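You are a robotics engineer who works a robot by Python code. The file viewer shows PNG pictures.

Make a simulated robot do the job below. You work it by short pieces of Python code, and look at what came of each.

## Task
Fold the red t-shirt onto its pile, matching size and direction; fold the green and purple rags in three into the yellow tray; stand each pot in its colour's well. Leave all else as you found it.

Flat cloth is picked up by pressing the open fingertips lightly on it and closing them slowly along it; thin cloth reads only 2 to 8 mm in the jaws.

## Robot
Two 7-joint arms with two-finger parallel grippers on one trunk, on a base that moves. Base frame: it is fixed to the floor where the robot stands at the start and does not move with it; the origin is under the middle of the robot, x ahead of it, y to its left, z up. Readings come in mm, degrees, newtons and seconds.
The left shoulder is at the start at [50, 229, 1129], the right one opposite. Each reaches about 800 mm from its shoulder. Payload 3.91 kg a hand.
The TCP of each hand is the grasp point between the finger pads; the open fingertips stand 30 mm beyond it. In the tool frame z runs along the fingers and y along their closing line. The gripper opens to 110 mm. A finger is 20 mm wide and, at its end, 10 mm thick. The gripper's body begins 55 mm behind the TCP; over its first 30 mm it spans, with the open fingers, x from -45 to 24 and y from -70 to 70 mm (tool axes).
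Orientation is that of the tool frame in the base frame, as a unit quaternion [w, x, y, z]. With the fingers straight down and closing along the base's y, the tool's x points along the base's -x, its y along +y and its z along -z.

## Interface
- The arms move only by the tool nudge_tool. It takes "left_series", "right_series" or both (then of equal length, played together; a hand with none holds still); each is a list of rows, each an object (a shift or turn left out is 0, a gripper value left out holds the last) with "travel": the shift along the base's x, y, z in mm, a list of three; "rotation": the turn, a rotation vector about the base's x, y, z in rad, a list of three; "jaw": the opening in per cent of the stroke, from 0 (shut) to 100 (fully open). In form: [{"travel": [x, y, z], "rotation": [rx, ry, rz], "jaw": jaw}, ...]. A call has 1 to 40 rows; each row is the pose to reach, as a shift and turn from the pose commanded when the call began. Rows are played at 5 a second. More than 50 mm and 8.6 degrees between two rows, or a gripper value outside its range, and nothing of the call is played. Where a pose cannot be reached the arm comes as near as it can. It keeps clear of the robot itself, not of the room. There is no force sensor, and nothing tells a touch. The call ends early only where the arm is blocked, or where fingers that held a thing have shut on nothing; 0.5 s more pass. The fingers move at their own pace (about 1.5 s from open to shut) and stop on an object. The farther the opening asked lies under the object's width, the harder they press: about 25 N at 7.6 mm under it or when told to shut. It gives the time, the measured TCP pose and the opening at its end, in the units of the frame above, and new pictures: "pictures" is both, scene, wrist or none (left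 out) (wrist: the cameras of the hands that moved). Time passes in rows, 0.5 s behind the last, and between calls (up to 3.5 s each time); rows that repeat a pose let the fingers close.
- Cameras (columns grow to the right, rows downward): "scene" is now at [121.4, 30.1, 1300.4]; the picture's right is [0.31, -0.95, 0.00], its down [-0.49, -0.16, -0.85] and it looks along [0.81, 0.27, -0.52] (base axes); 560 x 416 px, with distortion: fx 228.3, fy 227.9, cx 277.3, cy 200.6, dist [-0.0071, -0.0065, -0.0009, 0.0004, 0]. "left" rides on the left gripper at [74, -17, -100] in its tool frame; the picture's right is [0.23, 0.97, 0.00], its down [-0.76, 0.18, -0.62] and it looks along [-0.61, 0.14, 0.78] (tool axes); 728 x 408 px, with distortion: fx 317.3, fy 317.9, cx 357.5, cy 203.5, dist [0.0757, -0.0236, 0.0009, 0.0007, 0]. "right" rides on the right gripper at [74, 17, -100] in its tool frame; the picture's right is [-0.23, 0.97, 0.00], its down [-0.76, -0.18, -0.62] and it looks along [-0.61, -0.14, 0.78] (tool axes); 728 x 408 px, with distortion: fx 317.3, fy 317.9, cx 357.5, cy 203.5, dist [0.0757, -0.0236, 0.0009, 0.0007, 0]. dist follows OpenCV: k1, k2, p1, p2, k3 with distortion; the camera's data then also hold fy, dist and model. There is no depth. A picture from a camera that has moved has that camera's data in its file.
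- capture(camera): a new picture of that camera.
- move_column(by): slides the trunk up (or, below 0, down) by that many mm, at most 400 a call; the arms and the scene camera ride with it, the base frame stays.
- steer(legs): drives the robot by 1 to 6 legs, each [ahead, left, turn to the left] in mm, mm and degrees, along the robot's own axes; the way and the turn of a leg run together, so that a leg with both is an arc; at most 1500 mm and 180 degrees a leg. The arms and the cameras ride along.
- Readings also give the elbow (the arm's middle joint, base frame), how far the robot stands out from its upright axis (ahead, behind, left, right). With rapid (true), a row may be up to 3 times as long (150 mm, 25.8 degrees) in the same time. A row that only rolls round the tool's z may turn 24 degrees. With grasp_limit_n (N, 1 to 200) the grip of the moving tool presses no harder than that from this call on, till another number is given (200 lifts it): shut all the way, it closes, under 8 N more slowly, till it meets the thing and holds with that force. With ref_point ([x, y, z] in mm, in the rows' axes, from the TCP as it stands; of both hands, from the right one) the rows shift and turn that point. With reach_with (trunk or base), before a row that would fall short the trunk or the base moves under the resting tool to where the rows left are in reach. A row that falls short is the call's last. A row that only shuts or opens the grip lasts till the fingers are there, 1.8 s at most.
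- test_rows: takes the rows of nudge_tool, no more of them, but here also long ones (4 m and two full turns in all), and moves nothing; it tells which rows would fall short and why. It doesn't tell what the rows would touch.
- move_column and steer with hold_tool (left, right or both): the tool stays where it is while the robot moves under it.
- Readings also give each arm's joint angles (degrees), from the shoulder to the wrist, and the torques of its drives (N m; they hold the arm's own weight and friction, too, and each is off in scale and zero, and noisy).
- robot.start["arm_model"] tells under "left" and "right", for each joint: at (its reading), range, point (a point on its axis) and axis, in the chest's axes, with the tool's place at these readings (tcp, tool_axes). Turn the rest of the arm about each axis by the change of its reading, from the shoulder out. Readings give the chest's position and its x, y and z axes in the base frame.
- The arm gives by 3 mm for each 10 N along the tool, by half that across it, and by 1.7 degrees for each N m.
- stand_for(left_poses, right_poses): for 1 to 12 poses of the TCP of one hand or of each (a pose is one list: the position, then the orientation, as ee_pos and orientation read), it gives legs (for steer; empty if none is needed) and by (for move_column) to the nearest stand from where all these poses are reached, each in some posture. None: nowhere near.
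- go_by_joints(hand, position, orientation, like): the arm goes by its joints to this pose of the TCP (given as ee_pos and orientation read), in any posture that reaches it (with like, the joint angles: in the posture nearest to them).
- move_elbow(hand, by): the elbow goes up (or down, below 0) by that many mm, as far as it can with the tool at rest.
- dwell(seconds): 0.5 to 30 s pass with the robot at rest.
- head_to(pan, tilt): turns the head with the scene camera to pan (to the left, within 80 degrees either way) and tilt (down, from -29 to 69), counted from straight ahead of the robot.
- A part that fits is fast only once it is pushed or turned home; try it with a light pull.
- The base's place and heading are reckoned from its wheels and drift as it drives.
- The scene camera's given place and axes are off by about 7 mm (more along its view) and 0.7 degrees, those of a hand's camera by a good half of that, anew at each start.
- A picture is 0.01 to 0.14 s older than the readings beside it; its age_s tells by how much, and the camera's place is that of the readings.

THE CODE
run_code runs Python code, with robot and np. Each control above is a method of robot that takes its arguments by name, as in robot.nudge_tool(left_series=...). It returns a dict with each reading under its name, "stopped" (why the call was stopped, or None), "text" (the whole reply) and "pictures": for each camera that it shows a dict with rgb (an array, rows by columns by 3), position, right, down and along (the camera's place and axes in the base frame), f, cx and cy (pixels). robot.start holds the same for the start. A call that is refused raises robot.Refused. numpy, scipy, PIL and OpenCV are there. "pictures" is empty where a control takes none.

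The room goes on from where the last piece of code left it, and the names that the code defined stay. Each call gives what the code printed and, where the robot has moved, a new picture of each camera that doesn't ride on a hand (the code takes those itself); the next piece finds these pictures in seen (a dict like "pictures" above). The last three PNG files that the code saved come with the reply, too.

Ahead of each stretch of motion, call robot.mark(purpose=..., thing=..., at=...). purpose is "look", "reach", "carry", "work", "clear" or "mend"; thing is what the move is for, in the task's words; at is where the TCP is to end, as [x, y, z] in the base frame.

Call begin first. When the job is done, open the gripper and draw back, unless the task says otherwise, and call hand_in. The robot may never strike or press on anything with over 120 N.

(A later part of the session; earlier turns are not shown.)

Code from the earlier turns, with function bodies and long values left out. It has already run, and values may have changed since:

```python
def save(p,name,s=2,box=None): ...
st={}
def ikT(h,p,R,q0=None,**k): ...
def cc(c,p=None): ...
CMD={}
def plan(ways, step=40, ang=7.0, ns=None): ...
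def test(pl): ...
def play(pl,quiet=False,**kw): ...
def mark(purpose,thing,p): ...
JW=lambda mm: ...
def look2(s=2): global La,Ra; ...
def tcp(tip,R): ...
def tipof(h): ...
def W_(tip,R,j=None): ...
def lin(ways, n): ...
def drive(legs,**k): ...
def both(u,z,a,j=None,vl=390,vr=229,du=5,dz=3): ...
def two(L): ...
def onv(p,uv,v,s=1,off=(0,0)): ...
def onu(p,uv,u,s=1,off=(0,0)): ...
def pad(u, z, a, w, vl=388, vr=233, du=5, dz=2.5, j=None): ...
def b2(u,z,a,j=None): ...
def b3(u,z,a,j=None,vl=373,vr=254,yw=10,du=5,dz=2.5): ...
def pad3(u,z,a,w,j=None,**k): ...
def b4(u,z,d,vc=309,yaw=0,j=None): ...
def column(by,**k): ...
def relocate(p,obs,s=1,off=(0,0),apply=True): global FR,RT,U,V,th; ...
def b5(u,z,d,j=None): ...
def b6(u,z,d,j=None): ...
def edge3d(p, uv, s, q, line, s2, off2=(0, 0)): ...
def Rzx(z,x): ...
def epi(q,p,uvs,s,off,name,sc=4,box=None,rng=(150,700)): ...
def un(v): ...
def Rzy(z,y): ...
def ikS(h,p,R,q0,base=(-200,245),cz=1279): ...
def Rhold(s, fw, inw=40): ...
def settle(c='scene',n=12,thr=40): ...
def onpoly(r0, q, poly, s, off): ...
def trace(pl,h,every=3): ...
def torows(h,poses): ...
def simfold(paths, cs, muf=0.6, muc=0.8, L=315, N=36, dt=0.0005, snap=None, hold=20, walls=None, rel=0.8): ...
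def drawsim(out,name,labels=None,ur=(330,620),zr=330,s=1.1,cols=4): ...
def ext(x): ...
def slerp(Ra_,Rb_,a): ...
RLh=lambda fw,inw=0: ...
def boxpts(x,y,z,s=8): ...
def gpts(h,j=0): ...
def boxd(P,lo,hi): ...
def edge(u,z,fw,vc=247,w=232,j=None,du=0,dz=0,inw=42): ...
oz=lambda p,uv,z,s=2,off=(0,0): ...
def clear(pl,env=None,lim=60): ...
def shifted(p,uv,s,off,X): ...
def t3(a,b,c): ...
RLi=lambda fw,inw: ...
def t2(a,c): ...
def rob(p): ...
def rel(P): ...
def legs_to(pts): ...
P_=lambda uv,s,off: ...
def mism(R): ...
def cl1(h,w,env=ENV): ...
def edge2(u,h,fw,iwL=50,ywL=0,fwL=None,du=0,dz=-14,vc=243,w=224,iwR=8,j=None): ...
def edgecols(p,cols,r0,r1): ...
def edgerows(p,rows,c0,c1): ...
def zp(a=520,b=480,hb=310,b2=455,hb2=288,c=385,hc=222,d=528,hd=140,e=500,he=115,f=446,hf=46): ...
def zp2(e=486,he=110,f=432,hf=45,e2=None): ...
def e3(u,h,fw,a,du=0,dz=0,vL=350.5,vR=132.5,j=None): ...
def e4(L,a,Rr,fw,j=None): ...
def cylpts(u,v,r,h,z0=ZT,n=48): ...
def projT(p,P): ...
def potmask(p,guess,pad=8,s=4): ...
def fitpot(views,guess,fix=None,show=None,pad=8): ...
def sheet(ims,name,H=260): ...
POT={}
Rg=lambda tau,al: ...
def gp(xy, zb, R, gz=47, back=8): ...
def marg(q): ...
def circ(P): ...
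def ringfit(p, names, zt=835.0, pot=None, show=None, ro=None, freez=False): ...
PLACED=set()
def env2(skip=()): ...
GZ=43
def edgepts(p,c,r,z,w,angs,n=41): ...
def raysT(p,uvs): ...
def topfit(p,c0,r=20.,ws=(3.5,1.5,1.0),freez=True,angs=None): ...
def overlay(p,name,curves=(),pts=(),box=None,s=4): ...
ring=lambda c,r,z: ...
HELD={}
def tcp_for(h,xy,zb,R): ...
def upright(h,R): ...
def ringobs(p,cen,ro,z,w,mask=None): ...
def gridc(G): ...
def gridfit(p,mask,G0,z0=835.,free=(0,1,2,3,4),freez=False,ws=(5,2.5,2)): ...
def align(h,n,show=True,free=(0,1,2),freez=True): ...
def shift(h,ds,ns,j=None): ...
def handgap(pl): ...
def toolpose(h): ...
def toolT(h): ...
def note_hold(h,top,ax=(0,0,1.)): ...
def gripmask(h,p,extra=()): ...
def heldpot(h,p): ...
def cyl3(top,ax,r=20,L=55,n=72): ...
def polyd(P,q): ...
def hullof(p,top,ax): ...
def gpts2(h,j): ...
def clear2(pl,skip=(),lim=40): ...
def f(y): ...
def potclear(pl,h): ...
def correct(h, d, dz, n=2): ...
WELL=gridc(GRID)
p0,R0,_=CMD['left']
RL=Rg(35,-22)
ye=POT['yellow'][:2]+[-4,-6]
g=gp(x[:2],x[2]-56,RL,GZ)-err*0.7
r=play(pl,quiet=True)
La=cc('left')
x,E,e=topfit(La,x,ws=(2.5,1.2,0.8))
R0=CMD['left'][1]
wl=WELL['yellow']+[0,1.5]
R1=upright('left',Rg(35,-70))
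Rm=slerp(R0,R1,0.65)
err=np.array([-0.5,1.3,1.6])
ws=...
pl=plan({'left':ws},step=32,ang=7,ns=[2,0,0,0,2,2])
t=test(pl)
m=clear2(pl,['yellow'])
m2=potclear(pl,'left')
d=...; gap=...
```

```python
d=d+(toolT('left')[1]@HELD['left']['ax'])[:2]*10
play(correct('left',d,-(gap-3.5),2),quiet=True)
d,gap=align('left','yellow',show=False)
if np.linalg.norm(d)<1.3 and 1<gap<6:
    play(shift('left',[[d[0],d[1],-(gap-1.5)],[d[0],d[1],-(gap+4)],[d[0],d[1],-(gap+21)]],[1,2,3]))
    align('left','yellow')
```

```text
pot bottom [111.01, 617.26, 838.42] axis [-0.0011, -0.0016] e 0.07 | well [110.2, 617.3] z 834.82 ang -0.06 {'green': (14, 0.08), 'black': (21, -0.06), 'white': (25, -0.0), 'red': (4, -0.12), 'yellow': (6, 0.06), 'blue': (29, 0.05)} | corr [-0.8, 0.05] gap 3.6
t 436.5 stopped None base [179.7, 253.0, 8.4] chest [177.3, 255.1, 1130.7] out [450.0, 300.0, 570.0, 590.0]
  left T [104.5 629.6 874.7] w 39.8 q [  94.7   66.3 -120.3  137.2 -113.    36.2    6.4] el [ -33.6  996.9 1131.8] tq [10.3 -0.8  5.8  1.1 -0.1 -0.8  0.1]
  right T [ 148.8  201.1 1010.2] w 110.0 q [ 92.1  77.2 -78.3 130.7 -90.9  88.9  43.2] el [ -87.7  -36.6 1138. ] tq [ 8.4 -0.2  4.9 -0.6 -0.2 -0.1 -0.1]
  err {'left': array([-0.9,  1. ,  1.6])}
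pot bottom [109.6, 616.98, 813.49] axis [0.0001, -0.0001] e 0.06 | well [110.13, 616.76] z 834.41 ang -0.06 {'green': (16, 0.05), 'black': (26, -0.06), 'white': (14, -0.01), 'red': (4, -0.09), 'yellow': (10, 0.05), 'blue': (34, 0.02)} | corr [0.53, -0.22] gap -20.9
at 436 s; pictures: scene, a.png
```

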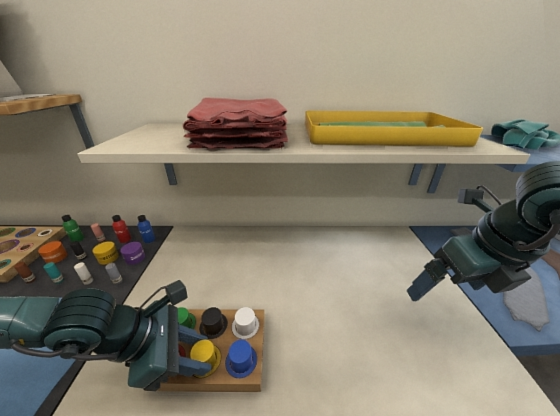

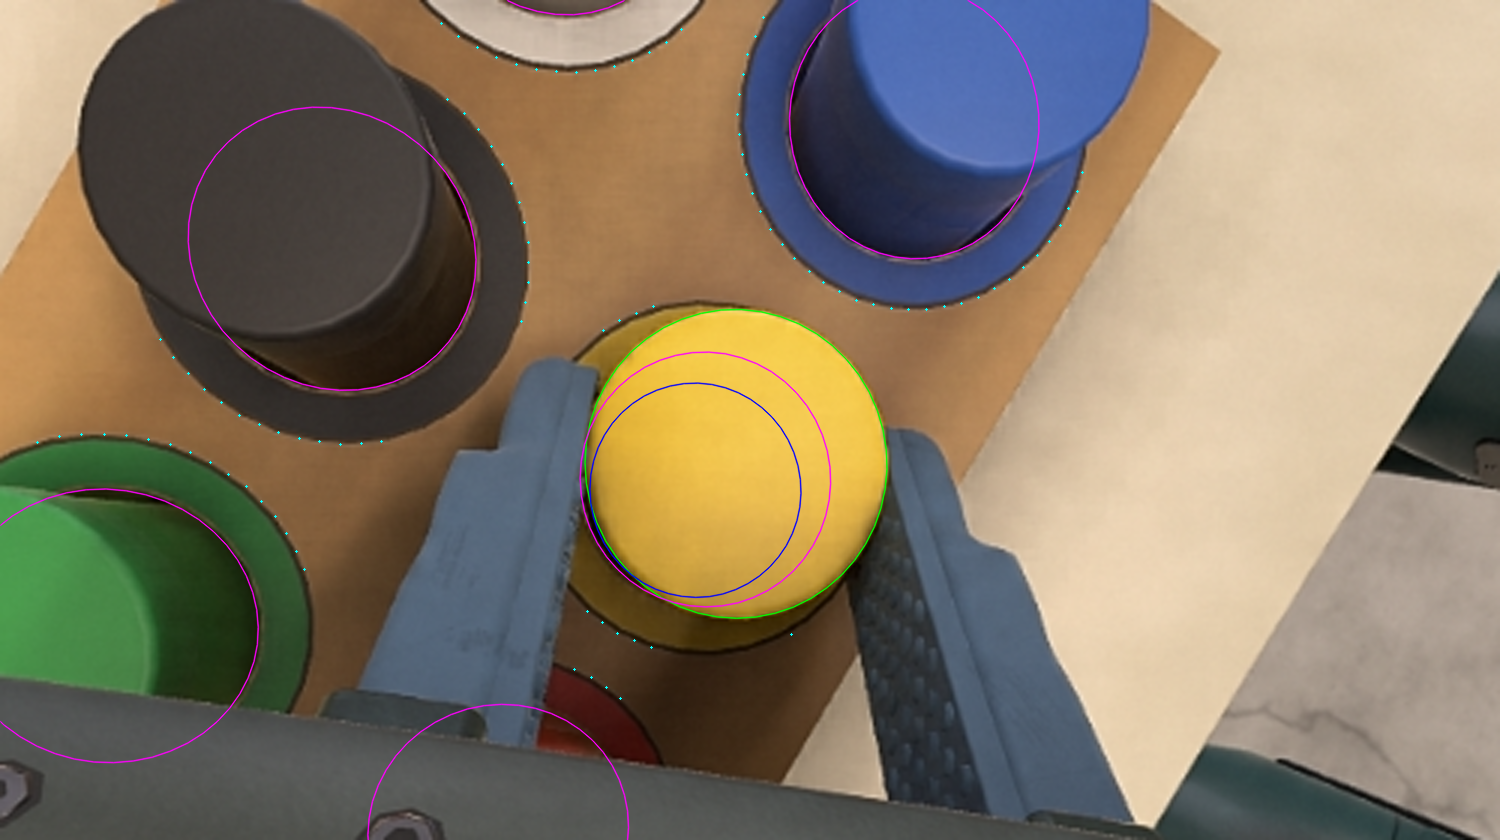

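```python
p0,R0,_=CMD['left']
mark('clear','yellow pot',np.array([120,790,1030.]))
play(lin({'left':[(p0+[0,0,-2.5],R0,None),(p0+[0,0,-2.5],R0,JW(47))]},[1,1]),quiet=True);PLACED.add('yellow')
ws=[(p0+[0,3,40],R0,JW(49)),([120,780,1030],Rg(36,-78),100)]
pl=plan({'left':ws},step=28,ang=7,ns=[2,7])
t=test(pl);m=clear2(pl,['yellow'])
if 'every row' in t['text'] and m>=10:
    play(pl)
S=cc('scene');La=cc('left');save(La,'a.png',2);save(S,'s.png',8,(130,285,290,400));save(S,'b.png',5,(170,80,500,170))
for n in WELL:
    try: x,E,e=topfit(La,[*(WELL[n]+[1,2]),865],ws=(4,2,1));print(n,x.round(1),round(e,2),len(E))
    except Exception as ex: print(n,'-',ex)
```

```text
9 rows: every row is in reach
left {'block': (27, 1), 'red': (27, 1), 'green': (36, 1), 'blue': (33, 1), 'black': (15, 1)}
t 439.6 stopped None base [179.7, 253.0, 8.4] chest [177.4, 255.1, 1131.1] out [450.0, 300.0, 600.0, 590.0]
  left T [ 118.8  781.3 1032.2] w 110.0 q [ 114.8   92.7 -103.   124.1  -58.9   74.2  -46.9] el [-167.9 1030.5 1129. ] tq [ 6.7 -4.5  6.5 -0.4  0.3 -0.6  0.1]
  right T [ 148.9  201.  1010.2] w 110.0 q [ 92.   77.3 -78.3 130.7 -91.   88.9  43.2] el [ -88.7  -36.4 1137.9] tq [ 8.7 -0.7  4.9 -0.5 -0.2 -0.1 -0.1]
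  err {'left': array([-1.2,  1.3,  2.2])}
green [180.3 685.9 863.2] 0.07 59
black [181.6 614.7 857.7] 0.06 14
white - list index out of range
red [111.3 685.1 861.9] 0.14 59
yellow [112.2 618.5 864.5] 0.04 44
blue - list index out of range
at 440 s; pictures: scene, a.png, s.png, b.png
```

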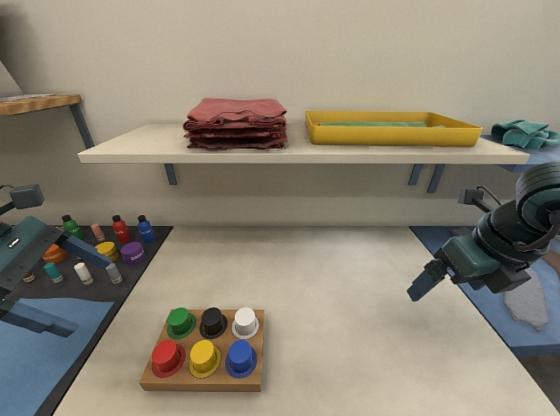

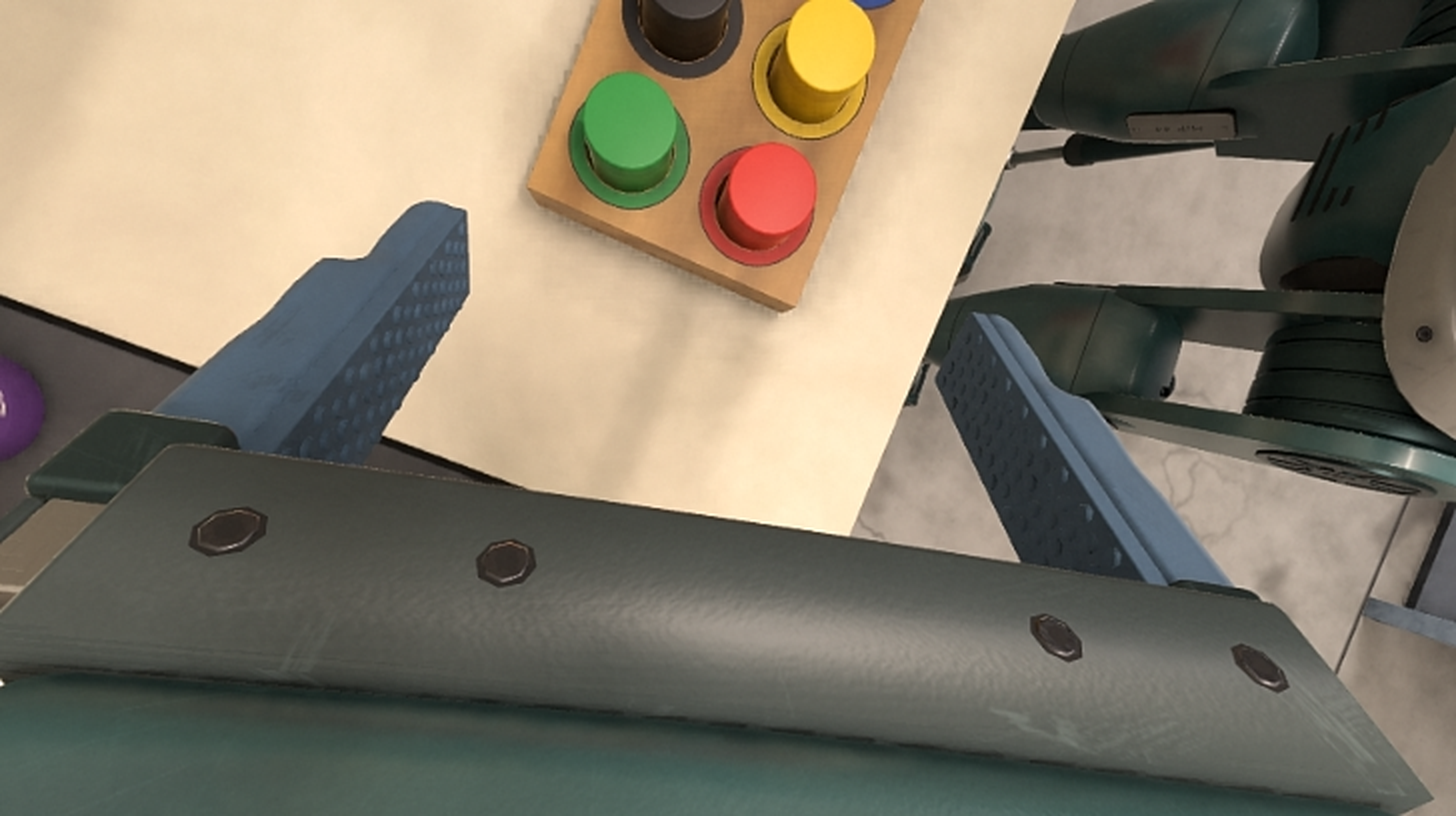

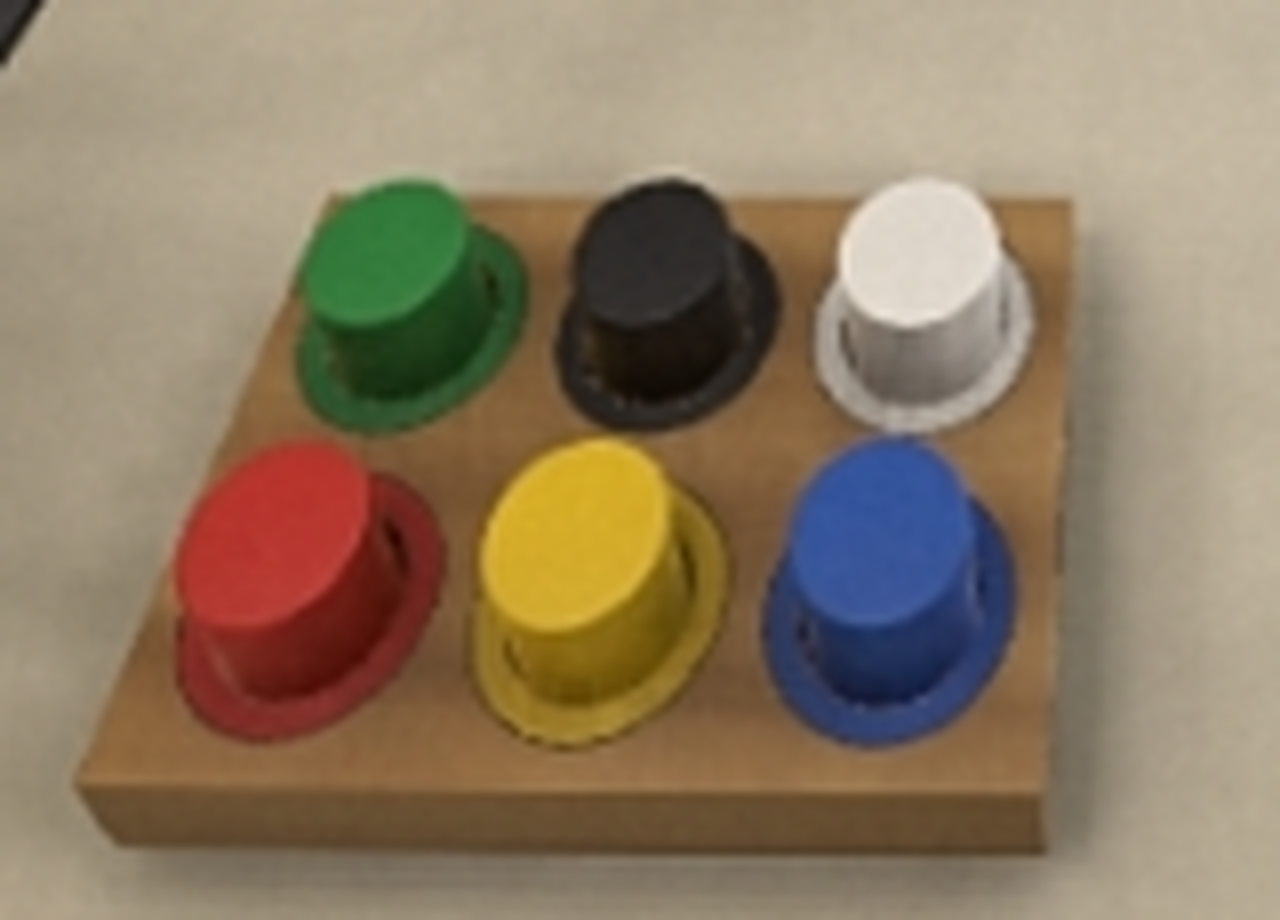

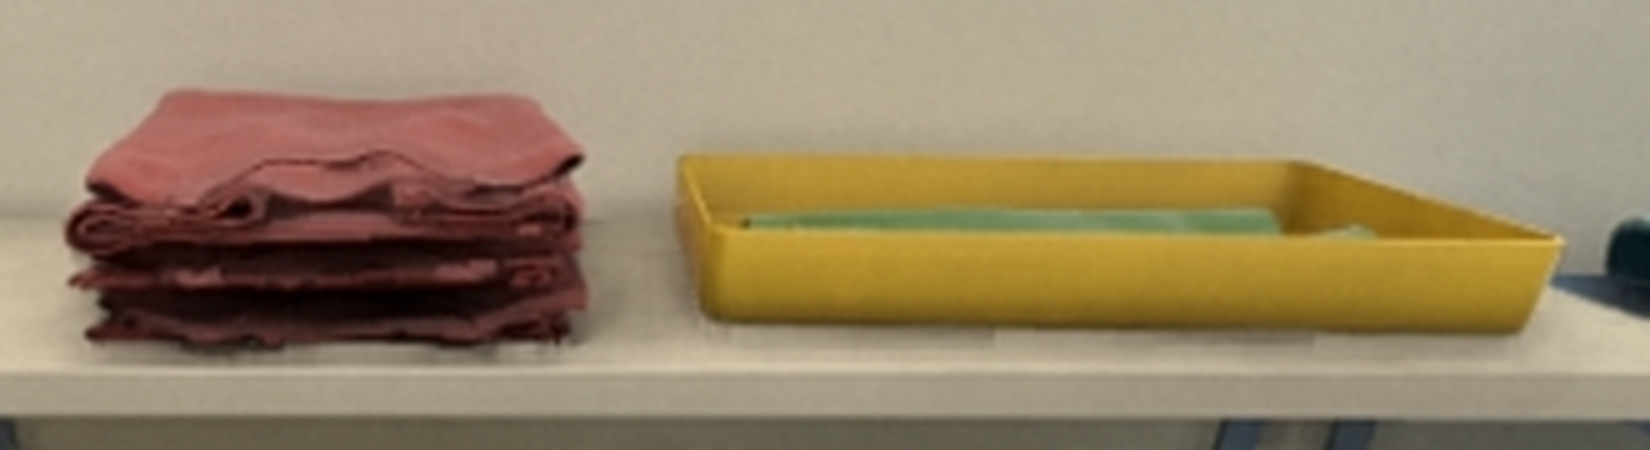

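Request:
hand_in()

```text
Handed in.
```

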